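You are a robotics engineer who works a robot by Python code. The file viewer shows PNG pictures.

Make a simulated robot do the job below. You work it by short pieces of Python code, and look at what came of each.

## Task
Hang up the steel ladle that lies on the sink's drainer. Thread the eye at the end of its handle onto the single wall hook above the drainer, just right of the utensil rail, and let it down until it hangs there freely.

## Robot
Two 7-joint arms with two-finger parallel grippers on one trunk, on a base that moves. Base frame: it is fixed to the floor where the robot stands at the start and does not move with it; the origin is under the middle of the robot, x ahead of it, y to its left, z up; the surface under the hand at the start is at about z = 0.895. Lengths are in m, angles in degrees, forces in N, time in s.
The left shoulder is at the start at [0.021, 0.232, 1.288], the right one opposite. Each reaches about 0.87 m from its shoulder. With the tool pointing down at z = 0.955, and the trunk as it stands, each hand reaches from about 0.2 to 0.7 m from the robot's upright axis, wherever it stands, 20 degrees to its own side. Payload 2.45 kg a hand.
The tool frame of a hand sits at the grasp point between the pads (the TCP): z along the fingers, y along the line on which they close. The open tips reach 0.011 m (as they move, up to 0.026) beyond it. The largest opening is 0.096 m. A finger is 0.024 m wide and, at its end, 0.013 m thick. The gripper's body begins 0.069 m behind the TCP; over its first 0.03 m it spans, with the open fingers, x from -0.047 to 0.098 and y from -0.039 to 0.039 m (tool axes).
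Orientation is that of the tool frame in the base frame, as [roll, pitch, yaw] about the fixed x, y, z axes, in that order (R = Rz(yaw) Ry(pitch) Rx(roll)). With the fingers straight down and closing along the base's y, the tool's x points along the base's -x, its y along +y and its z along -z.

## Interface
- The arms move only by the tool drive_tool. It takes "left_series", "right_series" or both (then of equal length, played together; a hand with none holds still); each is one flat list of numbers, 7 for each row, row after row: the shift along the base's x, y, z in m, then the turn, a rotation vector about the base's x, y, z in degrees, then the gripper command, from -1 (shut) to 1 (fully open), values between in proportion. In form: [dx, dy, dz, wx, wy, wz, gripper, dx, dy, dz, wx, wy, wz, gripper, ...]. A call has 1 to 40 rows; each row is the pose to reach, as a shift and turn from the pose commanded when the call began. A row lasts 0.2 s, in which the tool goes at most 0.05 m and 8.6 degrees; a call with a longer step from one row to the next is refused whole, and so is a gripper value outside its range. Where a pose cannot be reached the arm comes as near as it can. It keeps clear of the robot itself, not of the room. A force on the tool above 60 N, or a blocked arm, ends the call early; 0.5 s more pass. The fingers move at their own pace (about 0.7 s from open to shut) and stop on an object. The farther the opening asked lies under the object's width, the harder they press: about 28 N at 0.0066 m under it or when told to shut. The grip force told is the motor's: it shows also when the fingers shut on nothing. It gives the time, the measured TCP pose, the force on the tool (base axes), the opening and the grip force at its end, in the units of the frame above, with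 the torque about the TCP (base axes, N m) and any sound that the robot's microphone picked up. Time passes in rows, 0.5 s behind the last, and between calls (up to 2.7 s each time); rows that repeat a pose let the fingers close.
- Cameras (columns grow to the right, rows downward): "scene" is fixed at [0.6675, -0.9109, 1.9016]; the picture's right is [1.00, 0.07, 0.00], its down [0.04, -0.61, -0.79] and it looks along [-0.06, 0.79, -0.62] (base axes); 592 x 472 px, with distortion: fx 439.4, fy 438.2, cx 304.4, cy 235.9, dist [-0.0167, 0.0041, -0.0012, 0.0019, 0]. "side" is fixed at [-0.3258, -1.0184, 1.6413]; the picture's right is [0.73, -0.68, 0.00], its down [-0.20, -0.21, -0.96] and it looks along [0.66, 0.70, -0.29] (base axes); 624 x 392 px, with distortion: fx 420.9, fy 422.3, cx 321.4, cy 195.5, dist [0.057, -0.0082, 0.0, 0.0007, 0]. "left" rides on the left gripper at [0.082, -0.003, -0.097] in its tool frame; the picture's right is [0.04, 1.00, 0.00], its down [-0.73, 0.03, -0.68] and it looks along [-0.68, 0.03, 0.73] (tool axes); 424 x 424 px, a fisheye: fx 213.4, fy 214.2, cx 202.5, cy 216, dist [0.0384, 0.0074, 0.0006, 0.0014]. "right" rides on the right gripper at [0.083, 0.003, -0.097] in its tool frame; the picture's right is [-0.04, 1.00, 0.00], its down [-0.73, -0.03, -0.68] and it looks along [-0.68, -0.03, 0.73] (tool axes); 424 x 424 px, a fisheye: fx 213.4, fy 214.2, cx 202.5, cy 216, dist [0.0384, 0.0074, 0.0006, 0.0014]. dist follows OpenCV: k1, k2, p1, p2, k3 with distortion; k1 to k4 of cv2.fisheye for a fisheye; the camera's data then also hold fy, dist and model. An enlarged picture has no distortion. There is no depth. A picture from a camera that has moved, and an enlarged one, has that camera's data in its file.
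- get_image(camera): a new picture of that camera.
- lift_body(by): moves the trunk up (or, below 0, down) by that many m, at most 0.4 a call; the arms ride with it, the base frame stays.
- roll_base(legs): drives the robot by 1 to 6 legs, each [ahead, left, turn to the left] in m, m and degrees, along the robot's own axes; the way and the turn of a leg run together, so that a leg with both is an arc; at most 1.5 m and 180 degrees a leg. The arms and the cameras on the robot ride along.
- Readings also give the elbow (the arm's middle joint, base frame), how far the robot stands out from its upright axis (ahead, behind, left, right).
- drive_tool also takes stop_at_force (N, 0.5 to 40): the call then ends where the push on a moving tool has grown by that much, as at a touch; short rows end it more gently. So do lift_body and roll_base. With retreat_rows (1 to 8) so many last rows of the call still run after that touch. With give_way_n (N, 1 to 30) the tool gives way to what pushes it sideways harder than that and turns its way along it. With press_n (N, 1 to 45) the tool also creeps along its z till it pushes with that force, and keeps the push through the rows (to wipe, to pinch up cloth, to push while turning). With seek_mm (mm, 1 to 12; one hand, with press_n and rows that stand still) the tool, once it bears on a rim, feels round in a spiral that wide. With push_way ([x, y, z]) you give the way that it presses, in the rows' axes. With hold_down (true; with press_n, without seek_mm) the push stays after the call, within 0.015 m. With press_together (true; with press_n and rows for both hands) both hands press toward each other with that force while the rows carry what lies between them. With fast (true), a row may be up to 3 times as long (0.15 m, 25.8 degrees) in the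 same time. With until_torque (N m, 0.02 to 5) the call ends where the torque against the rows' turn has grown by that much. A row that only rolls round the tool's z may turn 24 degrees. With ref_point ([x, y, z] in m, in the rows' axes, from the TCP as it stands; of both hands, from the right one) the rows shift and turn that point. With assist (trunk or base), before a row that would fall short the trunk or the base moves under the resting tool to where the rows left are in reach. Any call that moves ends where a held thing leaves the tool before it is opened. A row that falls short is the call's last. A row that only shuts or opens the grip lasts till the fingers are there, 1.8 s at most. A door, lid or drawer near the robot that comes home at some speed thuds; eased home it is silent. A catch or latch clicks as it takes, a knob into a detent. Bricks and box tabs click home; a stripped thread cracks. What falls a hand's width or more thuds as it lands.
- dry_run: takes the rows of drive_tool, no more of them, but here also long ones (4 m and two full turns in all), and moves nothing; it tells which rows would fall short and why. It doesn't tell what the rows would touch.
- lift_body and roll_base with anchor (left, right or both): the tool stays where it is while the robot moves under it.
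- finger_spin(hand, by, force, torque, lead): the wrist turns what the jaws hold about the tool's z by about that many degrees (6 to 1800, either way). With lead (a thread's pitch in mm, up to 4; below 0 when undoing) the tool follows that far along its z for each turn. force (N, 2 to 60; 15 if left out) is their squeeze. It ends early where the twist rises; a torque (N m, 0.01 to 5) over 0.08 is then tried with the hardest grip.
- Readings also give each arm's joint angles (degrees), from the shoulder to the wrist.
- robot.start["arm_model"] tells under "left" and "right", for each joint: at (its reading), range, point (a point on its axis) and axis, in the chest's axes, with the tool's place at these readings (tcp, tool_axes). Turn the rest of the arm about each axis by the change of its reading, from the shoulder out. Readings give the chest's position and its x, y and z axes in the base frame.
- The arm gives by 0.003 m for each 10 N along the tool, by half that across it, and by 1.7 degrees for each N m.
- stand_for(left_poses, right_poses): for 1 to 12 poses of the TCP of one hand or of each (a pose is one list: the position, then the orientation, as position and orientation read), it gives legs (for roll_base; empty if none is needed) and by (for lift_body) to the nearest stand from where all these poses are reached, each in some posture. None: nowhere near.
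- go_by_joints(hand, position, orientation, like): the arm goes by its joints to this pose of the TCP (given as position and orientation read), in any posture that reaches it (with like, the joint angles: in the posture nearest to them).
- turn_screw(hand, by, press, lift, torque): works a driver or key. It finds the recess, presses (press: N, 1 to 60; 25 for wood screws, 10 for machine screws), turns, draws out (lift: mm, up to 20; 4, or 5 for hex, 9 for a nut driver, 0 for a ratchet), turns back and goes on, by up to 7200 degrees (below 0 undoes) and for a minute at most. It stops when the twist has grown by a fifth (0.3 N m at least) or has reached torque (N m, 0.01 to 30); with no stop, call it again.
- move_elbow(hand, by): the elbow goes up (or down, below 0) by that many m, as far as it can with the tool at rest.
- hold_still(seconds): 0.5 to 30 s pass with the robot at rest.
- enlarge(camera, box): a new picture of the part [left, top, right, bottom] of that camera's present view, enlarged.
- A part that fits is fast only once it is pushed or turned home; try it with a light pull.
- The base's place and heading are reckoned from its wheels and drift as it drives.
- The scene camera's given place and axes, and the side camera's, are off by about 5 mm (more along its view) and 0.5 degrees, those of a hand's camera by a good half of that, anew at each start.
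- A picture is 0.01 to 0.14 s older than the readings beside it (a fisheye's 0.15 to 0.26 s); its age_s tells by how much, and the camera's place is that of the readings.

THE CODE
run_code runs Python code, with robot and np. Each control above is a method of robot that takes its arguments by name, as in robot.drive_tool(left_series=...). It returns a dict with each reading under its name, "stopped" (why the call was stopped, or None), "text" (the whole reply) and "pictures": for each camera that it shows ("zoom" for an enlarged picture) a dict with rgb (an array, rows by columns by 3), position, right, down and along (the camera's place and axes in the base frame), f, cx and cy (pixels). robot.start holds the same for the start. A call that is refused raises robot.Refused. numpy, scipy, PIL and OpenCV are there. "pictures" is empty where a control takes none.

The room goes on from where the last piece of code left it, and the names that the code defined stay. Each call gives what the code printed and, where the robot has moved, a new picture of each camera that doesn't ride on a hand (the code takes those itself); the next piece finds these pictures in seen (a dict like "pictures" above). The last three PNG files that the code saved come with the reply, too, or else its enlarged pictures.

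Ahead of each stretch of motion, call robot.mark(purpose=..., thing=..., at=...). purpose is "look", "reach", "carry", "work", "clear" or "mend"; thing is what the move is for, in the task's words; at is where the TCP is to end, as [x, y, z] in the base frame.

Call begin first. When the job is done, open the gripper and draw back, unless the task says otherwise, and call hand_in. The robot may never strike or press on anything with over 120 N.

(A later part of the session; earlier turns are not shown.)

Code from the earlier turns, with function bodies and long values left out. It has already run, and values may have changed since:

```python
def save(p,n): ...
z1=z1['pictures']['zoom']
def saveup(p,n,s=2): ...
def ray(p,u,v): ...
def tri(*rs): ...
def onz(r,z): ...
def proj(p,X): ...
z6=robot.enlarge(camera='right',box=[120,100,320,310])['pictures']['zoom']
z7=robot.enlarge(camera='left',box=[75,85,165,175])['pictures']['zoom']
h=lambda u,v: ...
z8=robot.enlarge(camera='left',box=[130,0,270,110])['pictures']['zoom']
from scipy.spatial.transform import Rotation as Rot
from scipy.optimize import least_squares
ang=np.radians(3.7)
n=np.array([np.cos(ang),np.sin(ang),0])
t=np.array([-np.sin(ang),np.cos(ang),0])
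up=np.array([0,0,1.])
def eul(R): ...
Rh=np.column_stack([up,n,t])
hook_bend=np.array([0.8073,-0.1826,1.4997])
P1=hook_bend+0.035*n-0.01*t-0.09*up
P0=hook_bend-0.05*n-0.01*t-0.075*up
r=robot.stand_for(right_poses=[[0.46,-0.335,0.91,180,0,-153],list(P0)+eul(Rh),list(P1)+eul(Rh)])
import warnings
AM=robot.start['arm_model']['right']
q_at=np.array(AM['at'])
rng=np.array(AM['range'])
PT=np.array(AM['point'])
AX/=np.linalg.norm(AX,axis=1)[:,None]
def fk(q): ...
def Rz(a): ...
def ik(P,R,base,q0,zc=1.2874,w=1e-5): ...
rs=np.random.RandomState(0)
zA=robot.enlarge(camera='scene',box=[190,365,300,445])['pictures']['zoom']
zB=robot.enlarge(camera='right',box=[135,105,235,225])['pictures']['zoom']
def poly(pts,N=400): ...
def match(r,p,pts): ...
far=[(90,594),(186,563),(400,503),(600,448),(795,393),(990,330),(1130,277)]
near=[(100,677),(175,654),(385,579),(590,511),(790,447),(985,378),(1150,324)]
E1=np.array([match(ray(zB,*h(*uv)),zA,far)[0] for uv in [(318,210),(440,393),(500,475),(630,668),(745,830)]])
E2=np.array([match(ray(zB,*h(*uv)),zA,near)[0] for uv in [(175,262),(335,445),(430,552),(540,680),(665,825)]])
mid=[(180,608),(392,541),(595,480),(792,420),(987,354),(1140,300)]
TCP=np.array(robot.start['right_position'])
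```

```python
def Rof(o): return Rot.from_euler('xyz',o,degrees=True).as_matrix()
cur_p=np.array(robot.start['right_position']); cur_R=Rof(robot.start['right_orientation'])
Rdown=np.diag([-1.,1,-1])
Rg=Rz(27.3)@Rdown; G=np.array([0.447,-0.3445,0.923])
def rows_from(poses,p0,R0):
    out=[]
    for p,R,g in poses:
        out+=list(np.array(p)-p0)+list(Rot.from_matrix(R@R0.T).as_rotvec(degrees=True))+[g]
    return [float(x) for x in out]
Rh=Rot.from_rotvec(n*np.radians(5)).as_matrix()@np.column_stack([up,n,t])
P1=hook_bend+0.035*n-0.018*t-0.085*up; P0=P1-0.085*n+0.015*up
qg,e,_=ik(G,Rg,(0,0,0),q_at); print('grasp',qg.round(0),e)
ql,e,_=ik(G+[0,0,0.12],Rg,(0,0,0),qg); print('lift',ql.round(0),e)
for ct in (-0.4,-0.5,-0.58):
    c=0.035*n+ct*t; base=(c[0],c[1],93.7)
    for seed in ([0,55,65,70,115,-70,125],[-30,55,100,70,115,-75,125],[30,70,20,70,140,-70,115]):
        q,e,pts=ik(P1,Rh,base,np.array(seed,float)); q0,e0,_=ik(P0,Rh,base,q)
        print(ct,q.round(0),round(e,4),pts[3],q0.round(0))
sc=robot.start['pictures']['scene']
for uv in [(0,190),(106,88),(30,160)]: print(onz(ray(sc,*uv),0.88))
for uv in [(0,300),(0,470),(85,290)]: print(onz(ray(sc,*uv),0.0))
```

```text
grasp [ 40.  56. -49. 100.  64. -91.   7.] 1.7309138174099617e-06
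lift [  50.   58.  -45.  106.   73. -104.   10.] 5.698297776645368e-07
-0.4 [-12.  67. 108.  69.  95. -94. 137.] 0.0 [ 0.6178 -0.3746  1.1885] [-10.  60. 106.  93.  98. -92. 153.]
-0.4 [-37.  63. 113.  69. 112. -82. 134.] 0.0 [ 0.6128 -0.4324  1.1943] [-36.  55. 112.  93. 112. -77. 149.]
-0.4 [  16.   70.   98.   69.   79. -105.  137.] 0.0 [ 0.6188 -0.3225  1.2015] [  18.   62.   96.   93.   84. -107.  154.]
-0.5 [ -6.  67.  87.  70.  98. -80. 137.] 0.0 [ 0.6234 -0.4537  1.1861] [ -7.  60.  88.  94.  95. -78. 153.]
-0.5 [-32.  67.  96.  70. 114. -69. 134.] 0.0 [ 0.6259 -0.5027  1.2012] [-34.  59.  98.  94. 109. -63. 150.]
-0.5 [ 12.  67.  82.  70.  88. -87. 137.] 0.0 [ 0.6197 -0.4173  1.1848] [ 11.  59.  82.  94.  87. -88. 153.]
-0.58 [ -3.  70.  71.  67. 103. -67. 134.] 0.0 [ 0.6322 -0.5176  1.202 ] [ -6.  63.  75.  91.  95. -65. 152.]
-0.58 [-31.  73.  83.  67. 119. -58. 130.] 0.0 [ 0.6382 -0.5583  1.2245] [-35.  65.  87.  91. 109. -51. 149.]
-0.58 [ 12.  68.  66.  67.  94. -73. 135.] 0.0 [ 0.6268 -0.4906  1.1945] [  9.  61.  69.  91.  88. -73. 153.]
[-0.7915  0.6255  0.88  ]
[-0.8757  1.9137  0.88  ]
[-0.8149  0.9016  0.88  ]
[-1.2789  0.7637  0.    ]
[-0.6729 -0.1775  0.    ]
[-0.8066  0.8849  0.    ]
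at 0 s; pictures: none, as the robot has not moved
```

```python
cF=0.035*n-0.5*t; baseF=(cF[0],cF[1],93.7); RF=Rz(93.7)
loc=lambda P:RF.T@(P-cF)
Pc=loc(P0-0.06*n); Rc_=RF.T@Rh
qc,e,pts=ik(Pc,Rc_,(0,0,0),np.array([5,58,75,100,95,-82,155.])); print(Pc,qc.round(0),e,pts[3])
path=[]
for s in np.linspace(0,1,11):
    q=ql+(qc-ql)*s; p,R,pts=fk(q); p=p+[0,0,1.2874]
    print(round(s,1),p,R[:,0],R[:,2],pts[3]+[0,0,1.2874]); path.append((p,R,-1))
rv=Rot.from_matrix(Rc_@Rg.T).as_rotvec(degrees=True); print(rv,np.linalg.norm(rv))
poses=[(G,Rg,0),(G+[0,0,0.12],Rg,-1)]+path[1:]+[(loc(P0),Rc_,-1),(loc(P1),Rc_,-1),(loc(P1-0.07*t),Rc_,-1)]
r=robot.dry_run(right_series=rows_from(poses,cur_p,cur_R)); print(r['text'])
for sg in (1,-1):
    rv2=rv if sg==1 else rv*(1-360/np.linalg.norm(rv))
    pp=[(G+[0,0,0.12]+(Pc-G-[0,0,0.12])*s,Rot.from_rotvec(rv2*s,degrees=True).as_matrix()@Rg,-1) for s in np.linspace(0,1,13)]
    q=ql
    for p,R,g in pp:
        q,e,pts=ik(p,R,(0,0,0),q,w=1e-4); print(q.round(0),round(e,4),R[:,0],R[:,2],pts[3])
    r=robot.dry_run(right_series=rows_from([(G,Rg,0)]+pp+poses[-3:],cur_p,cur_R)); print(r['text'])
```

```text
[ 0.2477 -0.6488  1.4297] [  4.  55.  84. 108.  88. -84. 163.] 6.982710980158773e-07 [ 0.0332 -0.5276  1.1176]
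0.0 [ 0.447  -0.3445  1.043 ] [-0.8886 -0.4586  0.    ] [ 0.  0. -1.] [ 0.1841 -0.5093  1.1787]
0.1 [ 0.4659 -0.3473  1.0821] [-0.9797 -0.1353 -0.1476] [ 0.1305  0.1286 -0.983 ] [ 0.1756 -0.5111  1.1708]
0.2 [ 0.4789 -0.36    1.1242] [-0.9512  0.2175 -0.2186] [ 0.2685  0.2351 -0.9341] [ 0.1654 -0.5133  1.1631]
0.3 [ 0.4847 -0.3823  1.1679] [-0.8173  0.5433 -0.1918] [ 0.4095  0.3134 -0.8568] [ 0.1536 -0.5159  1.1558]
0.4 [ 0.482  -0.4129  1.2117] [-0.6104  0.7892 -0.0672] [ 0.5478  0.3592 -0.7555] [ 0.1402 -0.5185  1.1487]
0.5 [ 0.4697 -0.4502  1.2546] [-0.3751  0.9171  0.1349] [ 0.6775  0.3705 -0.6353] [ 0.1254 -0.5212  1.142 ]
0.6 [ 0.447  -0.4919  1.2956] [-0.1597  0.9112  0.3796] [ 0.7924  0.3476 -0.5011] [ 0.1091 -0.5236  1.1359]
0.7 [ 0.4131 -0.5355  1.334 ] [-0.0062  0.7808  0.6247] [ 0.8865  0.2932 -0.3579] [ 0.0916 -0.5256  1.1302]
0.8 [ 0.3683 -0.5782  1.3693] [0.0583 0.5562 0.8289] [ 0.9544  0.2123 -0.2097] [ 0.0729 -0.527   1.1252]
0.9 [ 0.3128 -0.6169  1.4013] [0.0267 0.2808 0.9593] [ 0.9919  0.1118 -0.0604] [ 0.0534 -0.5277  1.121 ]
1.0 [ 0.2477 -0.6488  1.4297] [-0.0872 -0.      0.9961] [0.9962 0.     0.0871] [ 0.0332 -0.5276  1.1176]
[-117.3168  -28.4903  107.501 ] 161.65206287500453
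right hand would fall short: row 13 (row 13: joint 5, 6 at its end (1 is at the shoulder); short by 0.047 m and 274.0 degrees; another posture of the arm reaches the last pose; with assist the robot looks for a place from which the rows are in reach)
[  50.   58.  -45.  106.   73. -105.   10.] 0.0 [-0.8886 -0.4586  0.    ] [ 0.  0. -1.] [ 0.1841 -0.5093  1.1787]
[  53.   62.  -46.  113.   69. -110.    4.] 0.0 [-0.8076 -0.5872  0.0543] [ 0.0543 -0.1658 -0.9847] [ 0.174  -0.5223  1.1993]
[  56.   67.  -47.  120.   64. -113.   -4.] 0.0 [-0.7111 -0.6905  0.1322] [ 0.1322 -0.3161 -0.9395] [ 0.1579 -0.5357  1.2196]
[  58.   72.  -49.  127.   60. -114.  -14.] 0.0 [-0.6045 -0.7628  0.2294] [ 0.2294 -0.4425 -0.8669] [ 0.1337 -0.5498  1.2418]
[  59.   80.  -49.  134.   54. -112.  -24.] 0.0001 [-0.4936 -0.8002  0.3405] [ 0.3405 -0.5381 -0.771 ] [ 0.0986 -0.563   1.2651]
[  60.   90.  -48.  140.   49. -105.  -34.] 0.0001 [-0.3845 -0.8006  0.4595] [ 0.4595 -0.5977 -0.657 ] [ 0.0481 -0.5723  1.2951]
[ 61. 101. -50. 143.  46. -92. -45.] 0.007 [-0.2833 -0.764   0.5797] [ 0.5797 -0.6179 -0.5312] [-0.0138 -0.5701  1.3292]
[ 65. 115. -54. 143.  44. -74. -57.] 0.0166 [-0.1954 -0.6924  0.6945] [ 0.6945 -0.5977 -0.4005] [-0.0866 -0.551   1.3563]
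[ 71. 128. -62. 143.  38. -52. -67.] 0.011 [-0.1258 -0.5897  0.7977] [ 0.7977 -0.5381 -0.272 ] [-0.1575 -0.5168  1.3649]
[ 75. 137. -67. 141.  31. -33. -76.] 0.0001 [-0.0782 -0.4616  0.8836] [ 0.8836 -0.4425 -0.153 ] [-0.2031 -0.4849  1.3605]
[ 74. 142. -69. 132.  27. -11. -82.] 0.0002 [-0.0553 -0.3152  0.9474] [ 0.9474 -0.3161 -0.0499] [-0.2248 -0.4609  1.3716]
[ 73. 144. -70. 121.  22.  10. -86.] 0.0001 [-0.0583 -0.1584  0.9856] [ 0.9856 -0.1658  0.0317] [-0.2279 -0.4556  1.3771]
[ 72. 141. -69. 108.  18.  30. -89.] 0.0001 [-0.0872  0.      0.9962] [0.9962 0.     0.0872] [-0.2171 -0.4672  1.3757]
right hand would fall short: row 8, 9, 10, 11, 12, 13, 14, 15 (row 8: joint 4 at its end (1 is at the shoulder); short by 0.017 m and 6.0 degrees; another posture of the arm reaches the last pose; with assist the robot looks for a place from which the rows are in reach)
[  50.   58.  -45.  106.   73. -105.   10.] 0.0 [-0.8886 -0.4586  0.    ] [ 0.  0. -1.] [ 0.1841 -0.5093  1.1787]
[  47.   65.  -37.  103.   88. -101.   15.] 0.0001 [-0.9604 -0.2769 -0.0302] [-0.0302  0.2113 -0.977 ] [ 0.1524 -0.5323  1.1974]
[ 43.  72. -31.  99. 103. -97.  18.] 0.0001 [-0.9964 -0.0828 -0.018 ] [-0.018   0.4149 -0.9097] [ 0.1165 -0.5518  1.2207]
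[ 37.  82. -29.  96. 120. -90.  20.] 0.0001 [-0.9936  0.1076  0.0356] [ 0.0356  0.5938 -0.8038] [ 0.0766 -0.5669  1.2557]
[ 35.  93. -34.  93. 140. -83.  18.] 0.0002 [-0.9521  0.2785  0.1261] [ 0.1261  0.7333 -0.6681] [ 0.0375 -0.5728  1.304 ]
[ 37. 102. -45.  91. 159. -79.  16.] 0.0002 [-0.8755  0.4158  0.246 ] [ 0.246   0.822  -0.5136] [ 0.0047 -0.5697  1.341 ]
[ 73. 104. -75.  90. 163. -80.  27.] 0.0007 [-0.7701  0.5082  0.3856] [ 0.3856  0.8523 -0.3533] [-0.033  -0.5694  1.3131]
[101. 110. -93.  91. 163. -77.  43.] 0.0003 [-0.6446  0.548   0.5331] [ 0.5331  0.822  -0.2003] [-0.0679 -0.5628  1.2724]
[111. 116. -95.  94. 163. -72.  59.] 0.0001 [-0.5093  0.5319  0.6765] [ 0.6765  0.7333 -0.0674] [-0.0982 -0.5509  1.2436]
[112. 122. -92.  97. 163. -63.  73.] 0.0001 [-0.3754  0.4614  0.8039] [0.8039 0.5938 0.0346] [-0.1272 -0.5367  1.2301]
[109. 127. -86. 102. 163. -52.  88.] 0.0001 [-0.2541  0.3421  0.9047] [0.9047 0.4149 0.0972] [-0.1564 -0.5221  1.234 ]
[101. 131. -78. 105. 163. -41. 103.] 0.0001 [-0.1553  0.1839  0.9706] [0.9706 0.2113 0.1152] [-0.1855 -0.5066  1.2583]
[ 89. 136. -69. 108. 163. -30. 120.] 0.0001 [-0.0872  0.      0.9962] [0.9962 0.     0.0872] [-0.211  -0.4874  1.3055]
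right hand would fall short: row 15 (row 15: joint 5, 6 at its end (1 is at the shoulder); short by 0.047 m and 274.0 degrees; another posture of the arm reaches the last pose; with assist the robot looks for a place from which the rows are in reach)
at 0 s; pictures: scene, side
```

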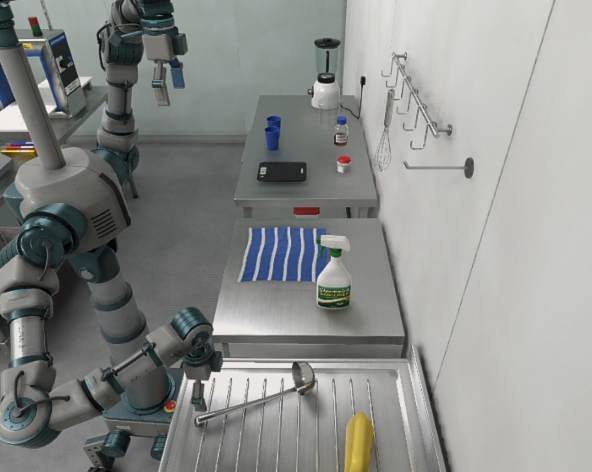

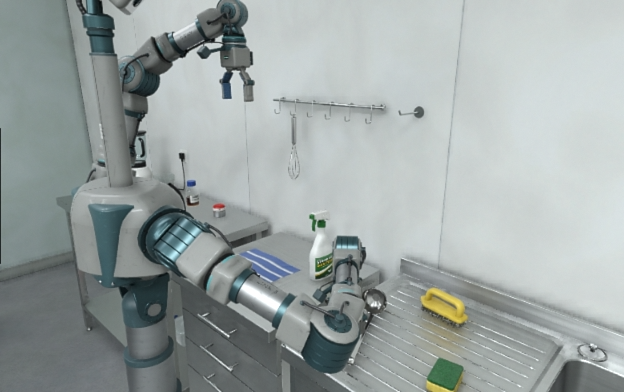

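```python
def smooth(s): return s*s*(3-2*s)
def seg(p0,R0,p1,R1,g0,g1,N,ease=True):
    rv=Rot.from_matrix(R1@R0.T).as_rotvec(); out=[]
    for i in range(1,N+1):
        s=smooth(i/N) if ease else i/N
        out.append((p0+(np.array(p1)-p0)*s,Rot.from_rotvec(rv*s).as_matrix()@R0,g0+(g1-g0)*min(1,1.5*i/N)))
    return out
def drive(poses,**kw):
    global cur_p,cur_R,last
    last=robot.drive_tool(right_series=rows_from(poses,cur_p,cur_R),**kw)
    if last['stopped']:
        cur_p=np.array(last['right_position']);cur_R=Rof(last['right_orientation'])
    else: cur_p,cur_R=np.array(poses[-1][0]),poses[-1][1]
    show(last); return last
def show(r):
    print({k:r[k] for k in r if k.startswith('right') or k in('stopped','time','robot x, y, heading','chest position')})
    for l in r['text'].split('\n'):
        if 'sound' in l.lower() or 'short' in l.lower(): print(l)
pre=G+[0,0,0.02]
robot.mark(purpose='reach',thing='steel ladle',at=[float(x) for x in G])
drive(seg(cur_p,cur_R,pre,Rg,1,-0.05,6))
r1=robot.get_image(camera='right')['pictures']['right']
zC=robot.enlarge(camera='right',box=[120,20,290,260])['pictures']['zoom']
zD=robot.enlarge(camera='scene',box=[185,360,295,445])['pictures']['zoom']
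saveup(r1,'r1.png');saveup(zC,'zC.png');saveup(zD,'zD.png')
```

```text
{'stopped': None, 'time': 2.2, 'right_position': [0.4462, -0.3442, 0.9444], 'right_orientation': [179.7, 0.2, -153.0], 'right_force': [-0.2, 0.1, -0.8], 'right_torque': [0.01, 0.04, 0.0], 'right_opening': 0.0452, 'right_gripper_force': 0.2, 'right_joint angles': [40.5, 56.9, -47.2, 103.9, 65.5, -93.8, 9.2], 'right_elbow': [0.1724, -0.5098, 1.1418], "right joints allow a turn about the tool's z of": [180.0, -180.0], 'robot x, y, heading': [0.0019, -0.0012, 0.3], 'chest position': [0.0049, -0.0032, 1.2874]}
at 2 s; pictures: scene, side, r1.png, zC.png, zD.png
```

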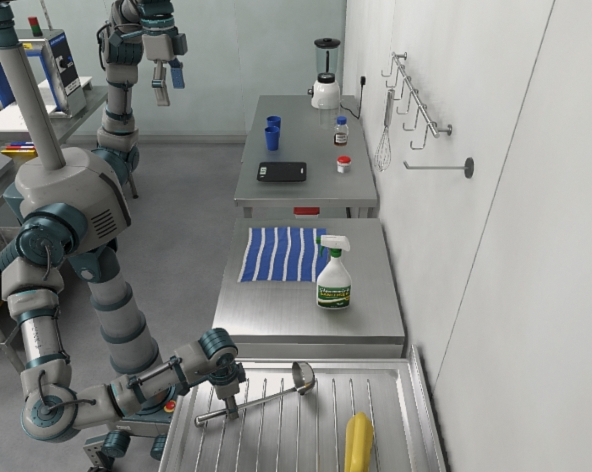

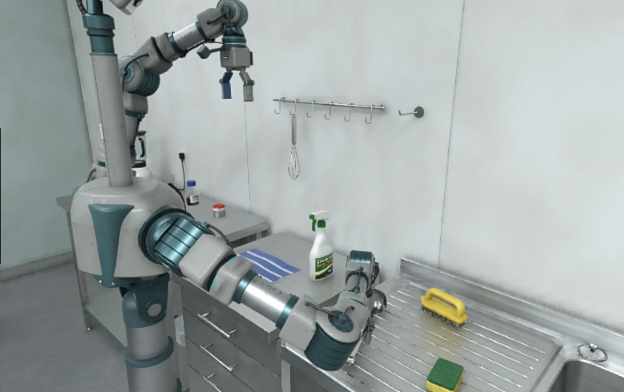

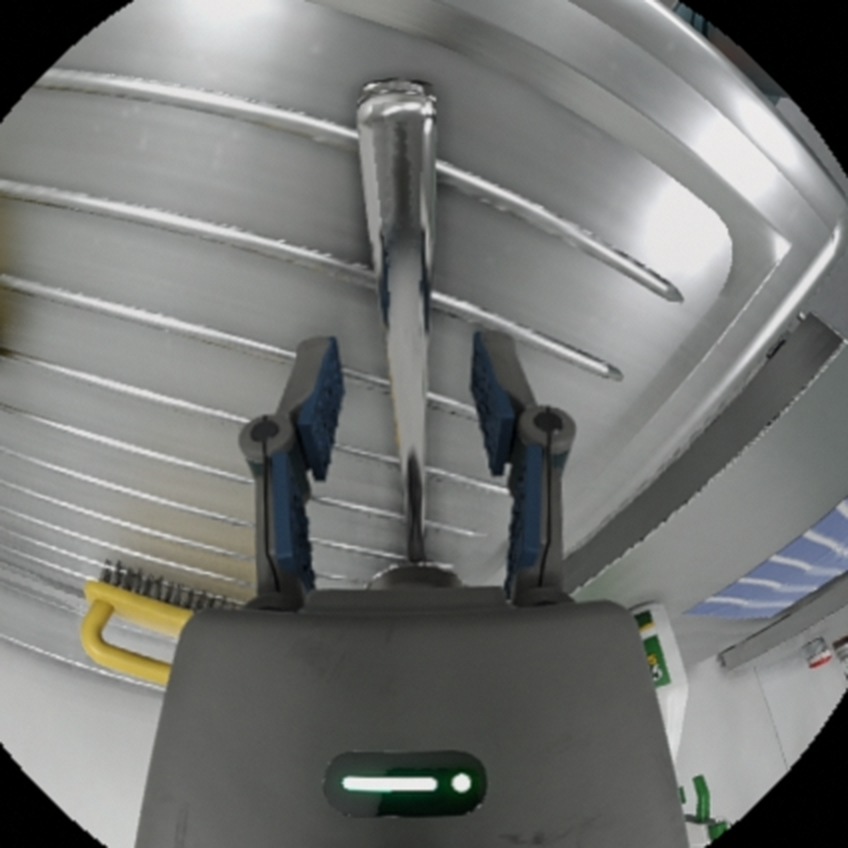

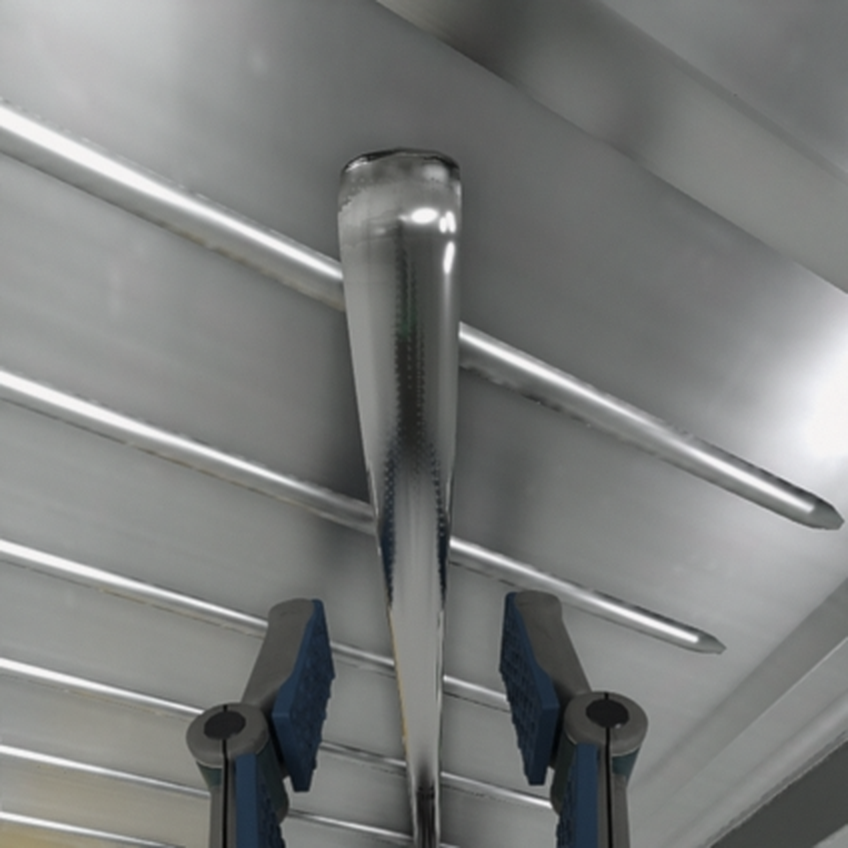

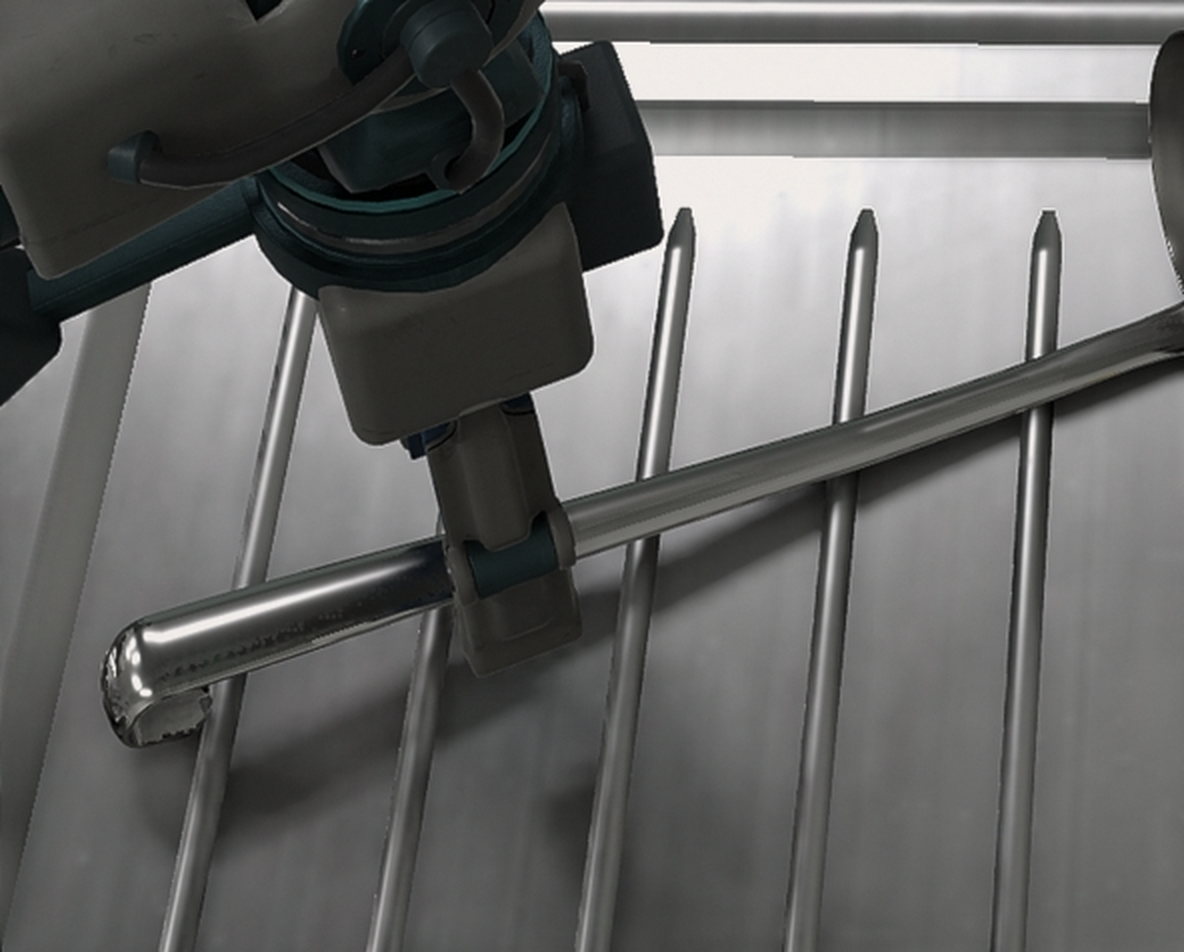

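```python
print('rib1',tri(ray(z6,*h(691,119)),ray(zC,*h(842,523))),tri(ray(z1,129,154),ray(zC,*h(842,523))))
print('rib2',tri(ray(z6,*h(658,273)),ray(zC,*h(724,650))),tri(ray(z1,192,154),ray(zC,*h(724,650))))
Tp=np.array(last['right_position']);TR=Rof(last['right_orientation'])
for uv in [(402,300),(410,450),(416,600),(421,700),(425,780)]:
    x=match(ray(zC,*h(*uv)),zA,mid)[0]; print(x,TR.T@(x-Tp))
def onplane(r,p0,nn):
    o,d=r; return o+d*((p0-o)@nn)/(d@nn)
for uv in [(322,600),(507,593),(284,712),(545,696)]:
    print('pad',TR.T@(onplane(ray(zC,*h(*uv)),Tp+0.012*TR[:,0],TR[:,0])-Tp))
for uv in [(478,677),(580,636)]:
    print('tip scene',TR.T@(onplane(ray(zD,*h(*uv)),Tp-0.0356*TR[:,1],TR[:,1])-Tp))
```

```text
rib1 (array([ 0.3782, -0.2466,  0.8924]), [0.0002599356083512797, 0.0002599356083512045]) (array([ 0.3787, -0.2443,  0.8882]), [0.0010058494703607838, 0.0010058494703610108])
rib2 (array([ 0.423 , -0.2434,  0.8915]), [0.00031562819062283396, 0.00031562819062278474]) (array([ 0.4244, -0.2416,  0.8888]), [0.0007353649579609953, 0.0007353649579609916])
[ 0.3872 -0.373   0.9095] [0.0657 0.0009 0.0346]
[ 0.4054 -0.3642  0.911 ] [0.0455 0.0005 0.0332]
[ 0.4404 -0.3465  0.9072] [0.0063 0.0004 0.0371]
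[ 0.4761 -0.3279  0.9019] [-0.0339  0.0007  0.0426]
[ 0.5169 -0.3068  0.8962] [-0.0798  0.0009  0.0485]
pad [ 0.012  -0.0234  0.0287]
pad [0.012  0.0237 0.0292]
pad [ 0.012  -0.0256 -0.0144]
pad [ 0.012   0.0263 -0.0117]
tip scene [ 0.0127 -0.0356  0.023 ]
tip scene [-0.0106 -0.0356  0.0222]
at 2 s; pictures: none, as the robot has not moved
```

```python
G=np.array([0.4468,-0.344,0.9222])
drive(seg(cur_p,cur_R,G,Rg,-0.05,-0.2,4)+[(G,Rg,-1)])
r2=robot.get_image(camera='right')['pictures']['right']
zE=robot.enlarge(camera='scene',box=[185,350,325,455])['pictures']['zoom']
saveup(r2,'r2.png');saveup(zE,'zE.png')
```

```text
{'stopped': None, 'time': 3.8, 'right_position': [0.4447, -0.3452, 0.9227], 'right_orientation': [-180.0, 0.2, -152.7], 'right_force': [0.1, 0.2, 0.0], 'right_torque': [0.01, 0.02, 0.03], 'right_opening': 0.0165, 'right_gripper_force': 27.6, 'right_joint angles': [38.9, 56.1, -48.1, 102.6, 63.5, -91.4, 8.7], 'right_elbow': [0.1693, -0.5039, 1.1369], "right joints allow a turn about the tool's z of": [180.0, -180.0], 'robot x, y, heading': [0.0019, -0.0012, 0.3], 'chest position': [0.0049, -0.0032, 1.2874]}
at 4 s; pictures: scene, side, r2.png, zE.png
```

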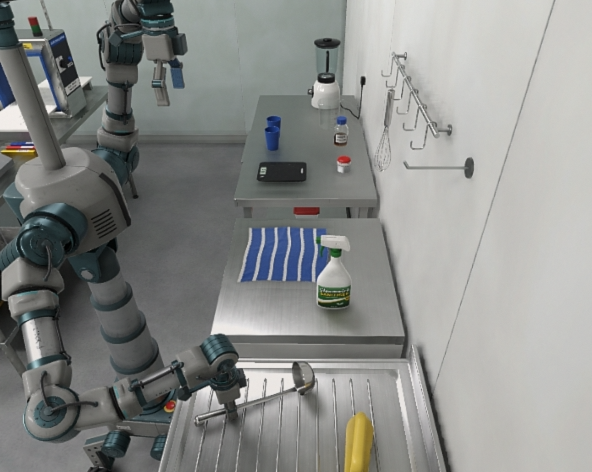

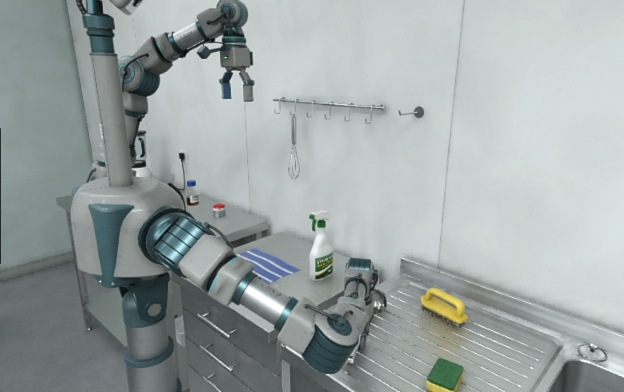

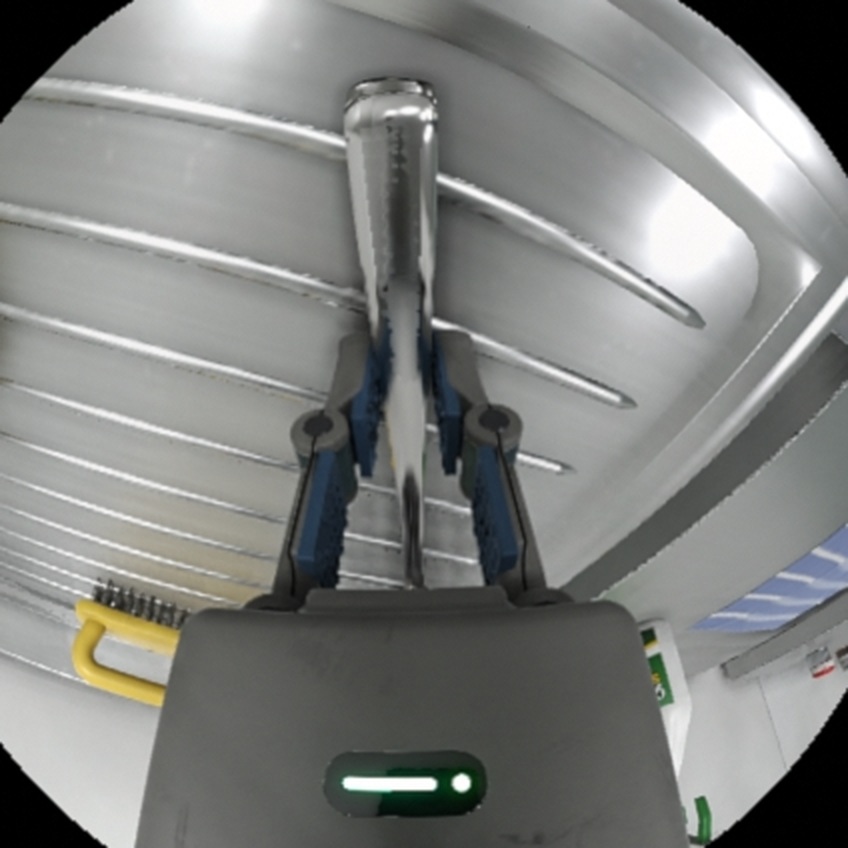

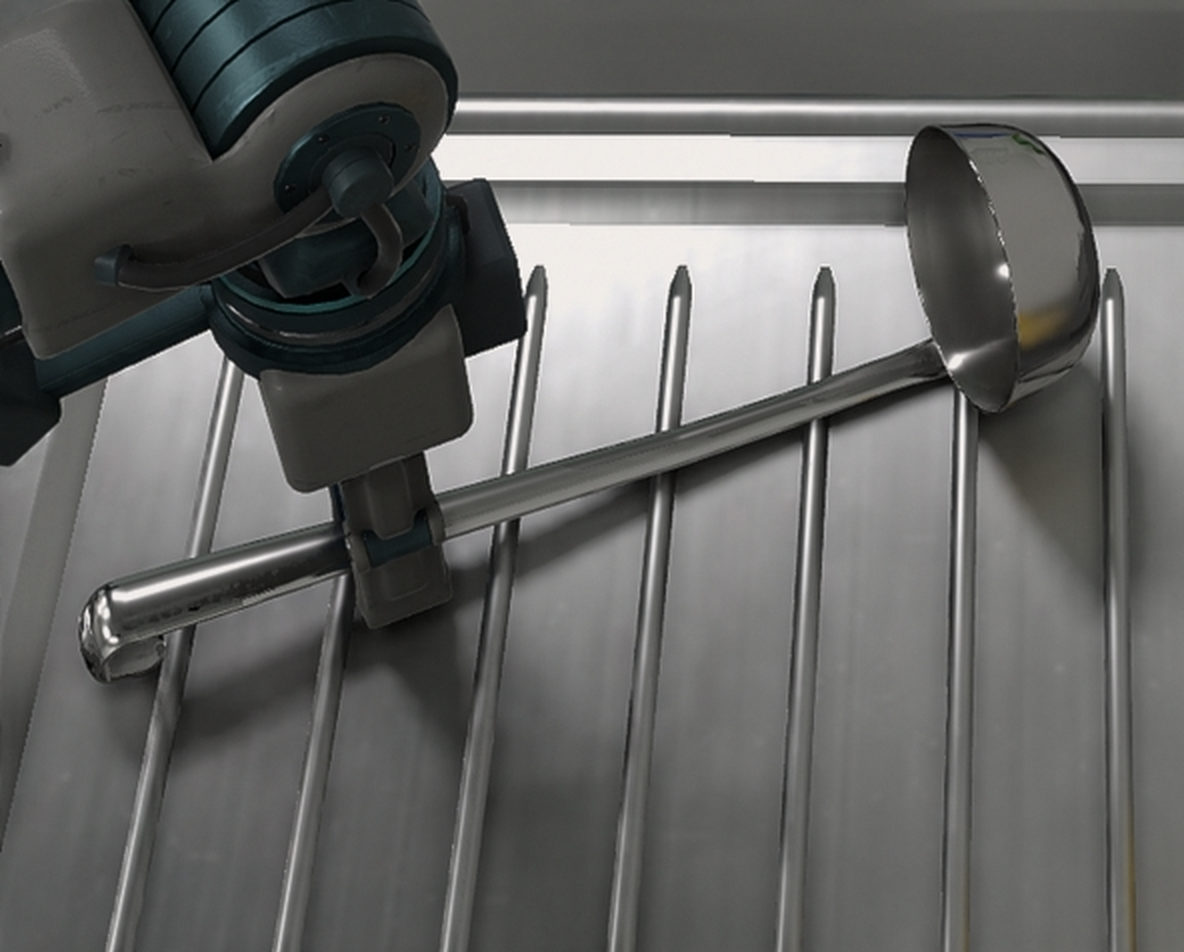

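```python
L=G+[0.004,-0.002,0.08]
robot.mark(purpose='carry',thing='steel ladle',at=[float(x) for x in L])
drive(seg(cur_p,cur_R,L,Rg,-1,-1,6))
r3=robot.get_image(camera='right')['pictures']['right']
zF=robot.enlarge(camera='scene',box=[170,325,330,450])['pictures']['zoom']
saveup(r3,'r3.png');saveup(zF,'zF.png')
```

```text
{'stopped': None, 'time': 5.5, 'right_position': [0.4503, -0.346, 1.0033], 'right_orientation': [-179.9, -0.1, -152.8], 'right_force': [-0.8, 0.4, -0.5], 'right_torque': [-0.07, 0.13, 0.04], 'right_opening': 0.0165, 'right_gripper_force': 27.6, 'right_joint angles': [45.8, 57.4, -44.6, 106.3, 69.6, -101.3, 10.4], 'right_elbow': [0.1789, -0.5062, 1.1615], "right joints allow a turn about the tool's z of": [170.0, -180.0], 'robot x, y, heading': [0.0019, -0.0012, 0.3], 'chest position': [0.0052, -0.0033, 1.2874]}
at 5 s; pictures: scene, side, r3.png, zF.png
```

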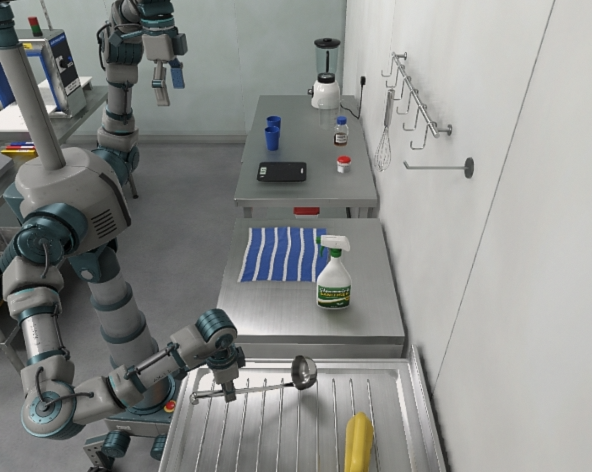

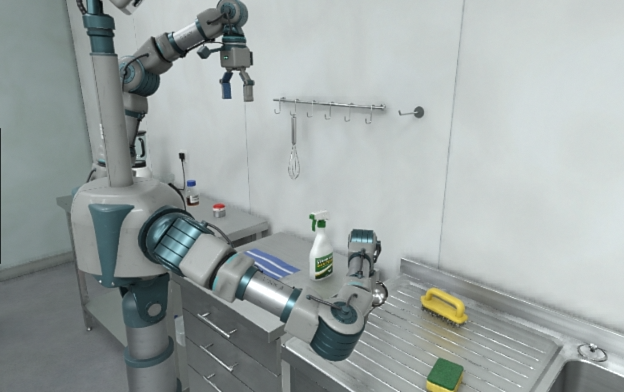

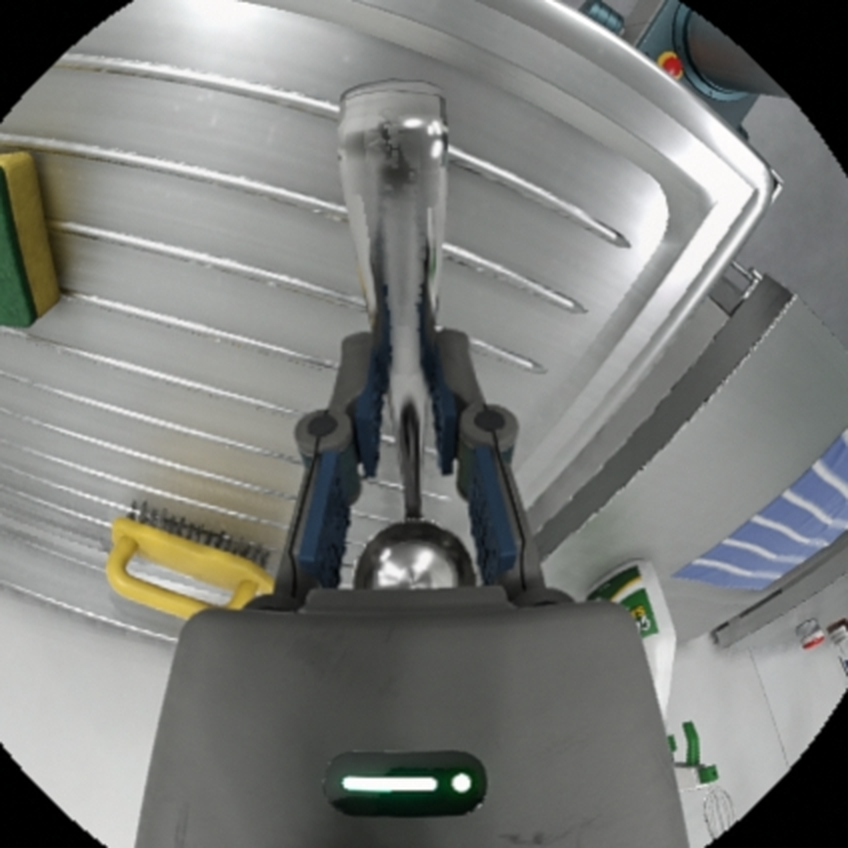

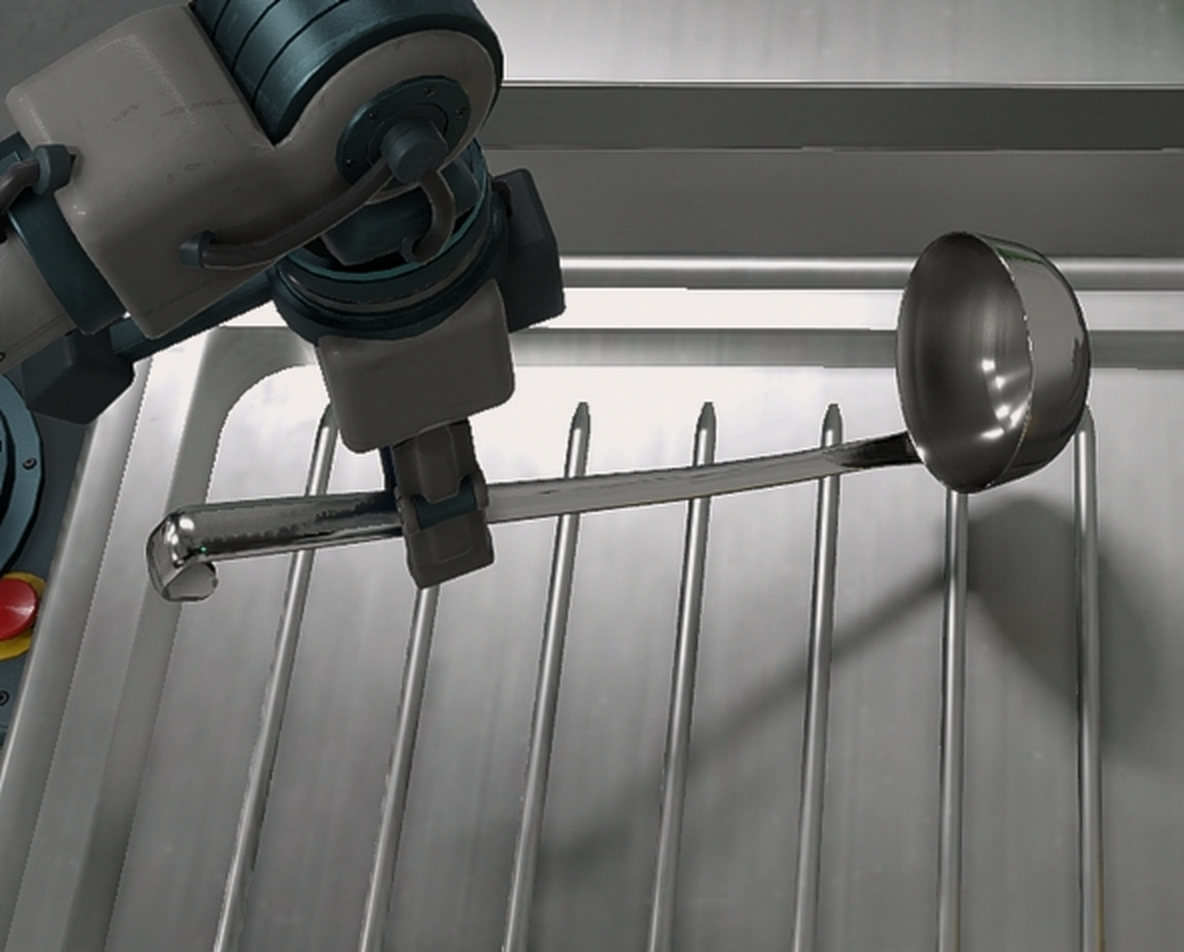

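```python
rr=robot.enlarge(camera='scene',box=[170,325,330,450]); zG=rr['pictures']['zoom']; saveup(zG,'zG.png')
Tp=np.array(last['right_position']);TR=Rof(last['right_orientation'])
def intool(p,uv,Tp,TR,y=0): return TR.T@(onplane(ray(p,*h(*uv)),Tp+y*TR[:,1],TR[:,1])-Tp)
print('after')
for uv in [(200,532),(390,512),(495,502),(700,481),(910,447),(955,232)]: print(intool(zF,uv,Tp,TR))
print('before')
for uv in [(125,611),(335,549),(445,515),(665,452),(938,357),(928,125)]: print(intool(zE,uv,np.array([0.4447,-0.3452,0.9227]),Rof([-180,0.2,-152.7])))
print(np.abs(zG['rgb'].astype(int)-zF['rgb']).mean())
```

```text
after
[ 0.0712 -0.     -0.0149]
[0.0152 0.     0.009 ]
[-0.0174 -0.      0.0234]
[-0.0846 -0.      0.0525]
[-0.1591  0.      0.0772]
[-0.1766 -0.     -0.032 ]
before
[0.0743 0.     0.0025]
[ 0.0147 -0.      0.0109]
[-0.0177 -0.      0.0147]
[-0.0846 -0.      0.0251]
[-0.1727  0.      0.0297]
[-0.1715 -0.     -0.0875]
0.8013593951093951
at 5 s; pictures: zG.png
```

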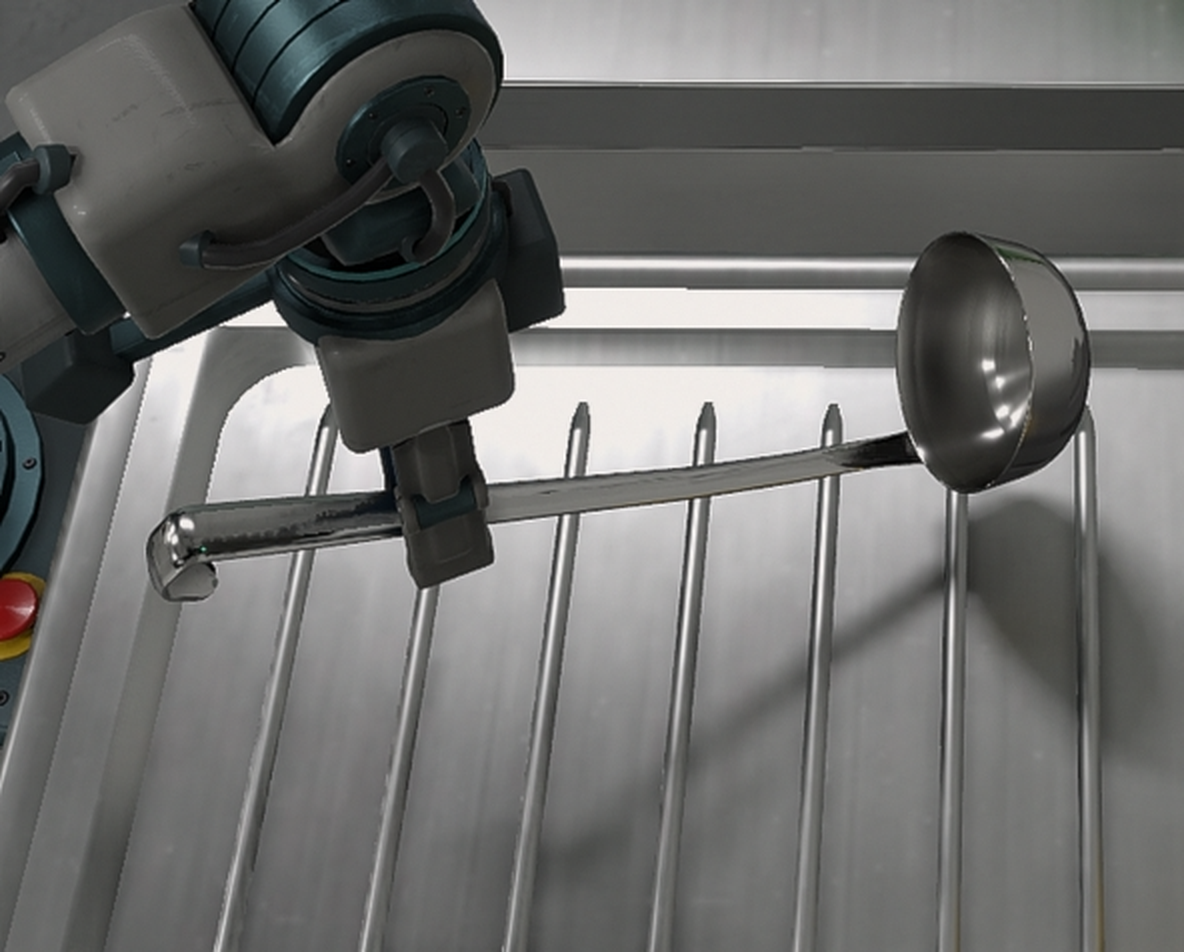

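```python
eye_t=np.array([0.074,0,-0.005]); com_t=np.array([-0.122,0,0.028]); bowl_t=np.array([-0.185,0,0.04])
Rh=Rot.from_rotvec(n*np.radians(-11.5)).as_matrix()@np.column_stack([up,n,t])
P1=hook_bend+0.035*n-Rh@eye_t; P0=P1-0.085*n+0.015*up
Pc=loc(P0-0.05*n); Rc_=RF.T@Rh
for zc in (1.2874,1.36):
  for seed in ([5,58,75,100,95,-82,155.],[-20,60,85,100,105,-75,150.],[10,65,55,100,110,-75,140.]):
    qc,e,pts=ik(Pc,Rc_,(0,0,0),np.array(seed),zc); q1,e1,_=ik(loc(P1),Rc_,(0,0,0),qc,zc); q2,e2,_=ik(loc(P1-0.07*t),Rc_,(0,0,0),q1,zc)
    print(zc,qc.round(0),q1.round(0),q2.round(0),round(e+e1+e2,4))
qc,e,pts=ik(Pc,Rc_,(0,0,0),np.array([5,58,75,100,95,-82,155.]))
qn=np.array(last['right_joint angles'])
def tau(R): g=R.T@-up; return abs(np.cross(com_t,g)[1])
for s in np.linspace(0,1,11):
    q=qn+(qc-qn)*s+4*s*(1-s)*np.array([0,0,0,0,18,0,0]); p,R,pts=fk(q); p=p+[0.005,-0.003,1.2874]
    print(round(s,1),q.round(0),p,R[:,0],R[:,2],round(tau(R),4),p+R@bowl_t)
```

```text
1.2874 [  1.  67.  83. 100.  86. -96. 167.] [  1.  77.  82.  64.  85. -93. 141.] [   3.   77.   95.   64.   79. -105.  139.] 0.0
1.2874 [-23.  67.  97. 100.  94. -86. 167.] [-23.  77.  96.  64.  94. -87. 141.] [-22.  76. 109.  64.  88. -99. 140.] 0.0
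1.2874 [  6.  66.  80. 100.  84. -98. 167.] [  6.  77.  79.  64.  84. -94. 141.] [   8.   77.   92.   64.   77. -106.  139.] 0.0
1.36 [ -2.  56.  85. 106.  86. -94. 162.] [ -2.  67.  84.  70.  86. -91. 138.] [  -4.   67.   97.   70.   82. -102.  136.] 0.0
1.36 [-25.  56.  93. 106.  95. -80. 162.] [-24.  68.  91.  70.  98. -83. 137.] [-26.  65. 104.  70.  96. -93. 136.] 0.0
1.36 [ -1.  56.  84. 106.  85. -94. 162.] [ -1.  67.  84.  70.  85. -92. 137.] [  -3.   67.   97.   70.   82. -103.  136.] 0.0
0.0 [  46.   57.  -45.  106.   70. -101.   10.] [ 0.4493 -0.343   1.0112] [-0.8892 -0.4573 -0.0063] [ 0.0111 -0.0076 -0.9999] 0.1222 [ 0.6143 -0.2587  0.9723]
0.1 [  41.   58.  -32.  106.   78. -101.   26.] [ 0.4534 -0.3449  1.0516] [-0.9894 -0.1234 -0.0758] [ 0.0533  0.1771 -0.9827] 0.122 [ 0.6386 -0.315   1.0264]
0.2 [  37.   59.  -19.  105.   84. -100.   42.] [ 0.4564 -0.3572  1.0968] [-0.9742  0.2169 -0.0617] [ 0.1321  0.3266 -0.9359] 0.1159 [ 0.6419 -0.3843  1.0708]
0.3 [  32.   60.   -6.  104.   90. -100.   57.] [ 0.4559 -0.3792  1.1442] [-0.8584  0.5125  0.0216] [ 0.2373  0.4339 -0.8691] 0.1054 [ 0.6242 -0.4566  1.1054]
0.4 [ 28.  61.   6. 104.  93. -99.  73.] [ 0.4502 -0.4093  1.192 ] [-0.6674  0.7285  0.1542] [ 0.3595  0.4964 -0.7901] 0.0921 [ 0.5881 -0.5242  1.1319]
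0.5 [ 24.  62.  19. 103.  96. -99.  89.] [ 0.4382 -0.4457  1.239 ] [-0.4326  0.8444  0.3157] [ 0.4903  0.5142 -0.7037] 0.077 [ 0.5378 -0.5813  1.1524]
0.6 [ 19.  63.  32. 102.  97. -98. 104.] [ 0.419  -0.4864  1.2843] [-0.1881  0.8519  0.4886] [ 0.6217  0.4883 -0.6123] 0.061 [ 0.4786 -0.6245  1.1694]
0.7 [ 15.  64.  45. 102.  96. -97. 120.] [ 0.3921 -0.5297  1.3275] [0.0304 0.7529 0.6574] [ 0.7457  0.4208 -0.5165] 0.0446 [ 0.4163 -0.6522  1.1853]
0.8 [ 10.  65.  58. 101.  94. -97. 135.] [ 0.3572 -0.5743  1.3684] [0.1873 0.5596 0.8072] [ 0.8535  0.314  -0.4158] 0.0281 [ 0.3567 -0.6652  1.2024]
0.9 [  6.  66.  70. 100.  91. -96. 151.] [ 0.3136 -0.6187  1.4065] [0.2507 0.2964 0.9215] [ 0.9351  0.1718 -0.3098] 0.012 [ 0.3047 -0.6667  1.2236]
1.0 [  1.  67.  83. 100.  86. -96. 167.] [ 0.2608 -0.6618  1.4412] [ 0.1993 -0.      0.9799] [ 0.9799  0.     -0.1994] 0.0031 [ 0.2632 -0.6618  1.2519]
at 5 s; pictures: none, as the robot has not moved
```

```python
Pc=loc(P0-0.02*n)
qc,e,pts=ik(Pc,Rc_,(0.005,-0.003,0),np.array([-18,68,92,93,93,-87,160.])); print(qc.round(0),e)
def pathpose(s):
    q=qn+(qc-qn)*s+4*s*(1-s)*np.array([0,0,0,0,22,0,0]); p,R,_=fk(q); return p,R
pa,Ra=pathpose(0); dp=cur_p-pa; dR=cur_R@Ra.T
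N=19
v=np.minimum(np.minimum(np.arange(1,N+1)/8.,1),np.arange(N,0,-1)/4.); ss=np.cumsum(v)/v.sum()*0.5
poses=[]
for s in ss:
    p,R=pathpose(s); poses.append((p+dp,Rot.from_matrix(dR@R).as_matrix(),-1))
rw=np.array(rows_from(poses,cur_p,cur_R)).reshape(-1,7)
print(np.linalg.norm(np.diff(rw[:,:3],axis=0),axis=1).max(),np.linalg.norm(np.diff(rw[:,3:6],axis=0),axis=1).max(),[round(tau(R),3) for _,R,_ in poses])
d=robot.dry_run(right_series=rw.ravel().tolist()); print(d['text'])
if 'short' not in d['text']:
    robot.mark(purpose='carry',thing='steel ladle',at=[float(x) for x in Pc])
    drive(poses)
    r4=robot.get_image(camera='right')['pictures']['right']; saveup(r4,'r4.png')
```

```text
[-18.  68.  95.  94.  92. -89. 162.] 1.4120081811178344e-07
0.02219832308384431 8.15832990836418 [np.float64(0.122), np.float64(0.122), np.float64(0.122), np.float64(0.122), np.float64(0.122), np.float64(0.12), np.float64(0.118), np.float64(0.115), np.float64(0.111), np.float64(0.107), np.float64(0.102), np.float64(0.097), np.float64(0.091), np.float64(0.086), np.float64(0.08), np.float64(0.074), np.float64(0.07), np.float64(0.068), np.float64(0.066)]
every row is in reach
{'stopped': None, 'time': 10.4, 'right_position': [0.4282, -0.459, 1.2126], 'right_orientation': [136.2, -26.5, 118.3], 'right_force': [0.4, -0.2, -1.6], 'right_torque': [0.1, 0.09, 0.01], 'right_opening': 0.0165, 'right_gripper_force': 28.5, 'right_joint angles': [25.5, 105.3, -28.2, 100.1, 147.4, -57.6, 60.1], 'right_elbow': [0.0121, -0.5645, 1.3698], "right joints allow a turn about the tool's z of": [120.0, -240.0], 'robot x, y, heading': [0.0019, -0.0012, 0.3], 'chest position': [0.0048, -0.0055, 1.2853]}
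at 10 s; pictures: scene, side, r4.png
```

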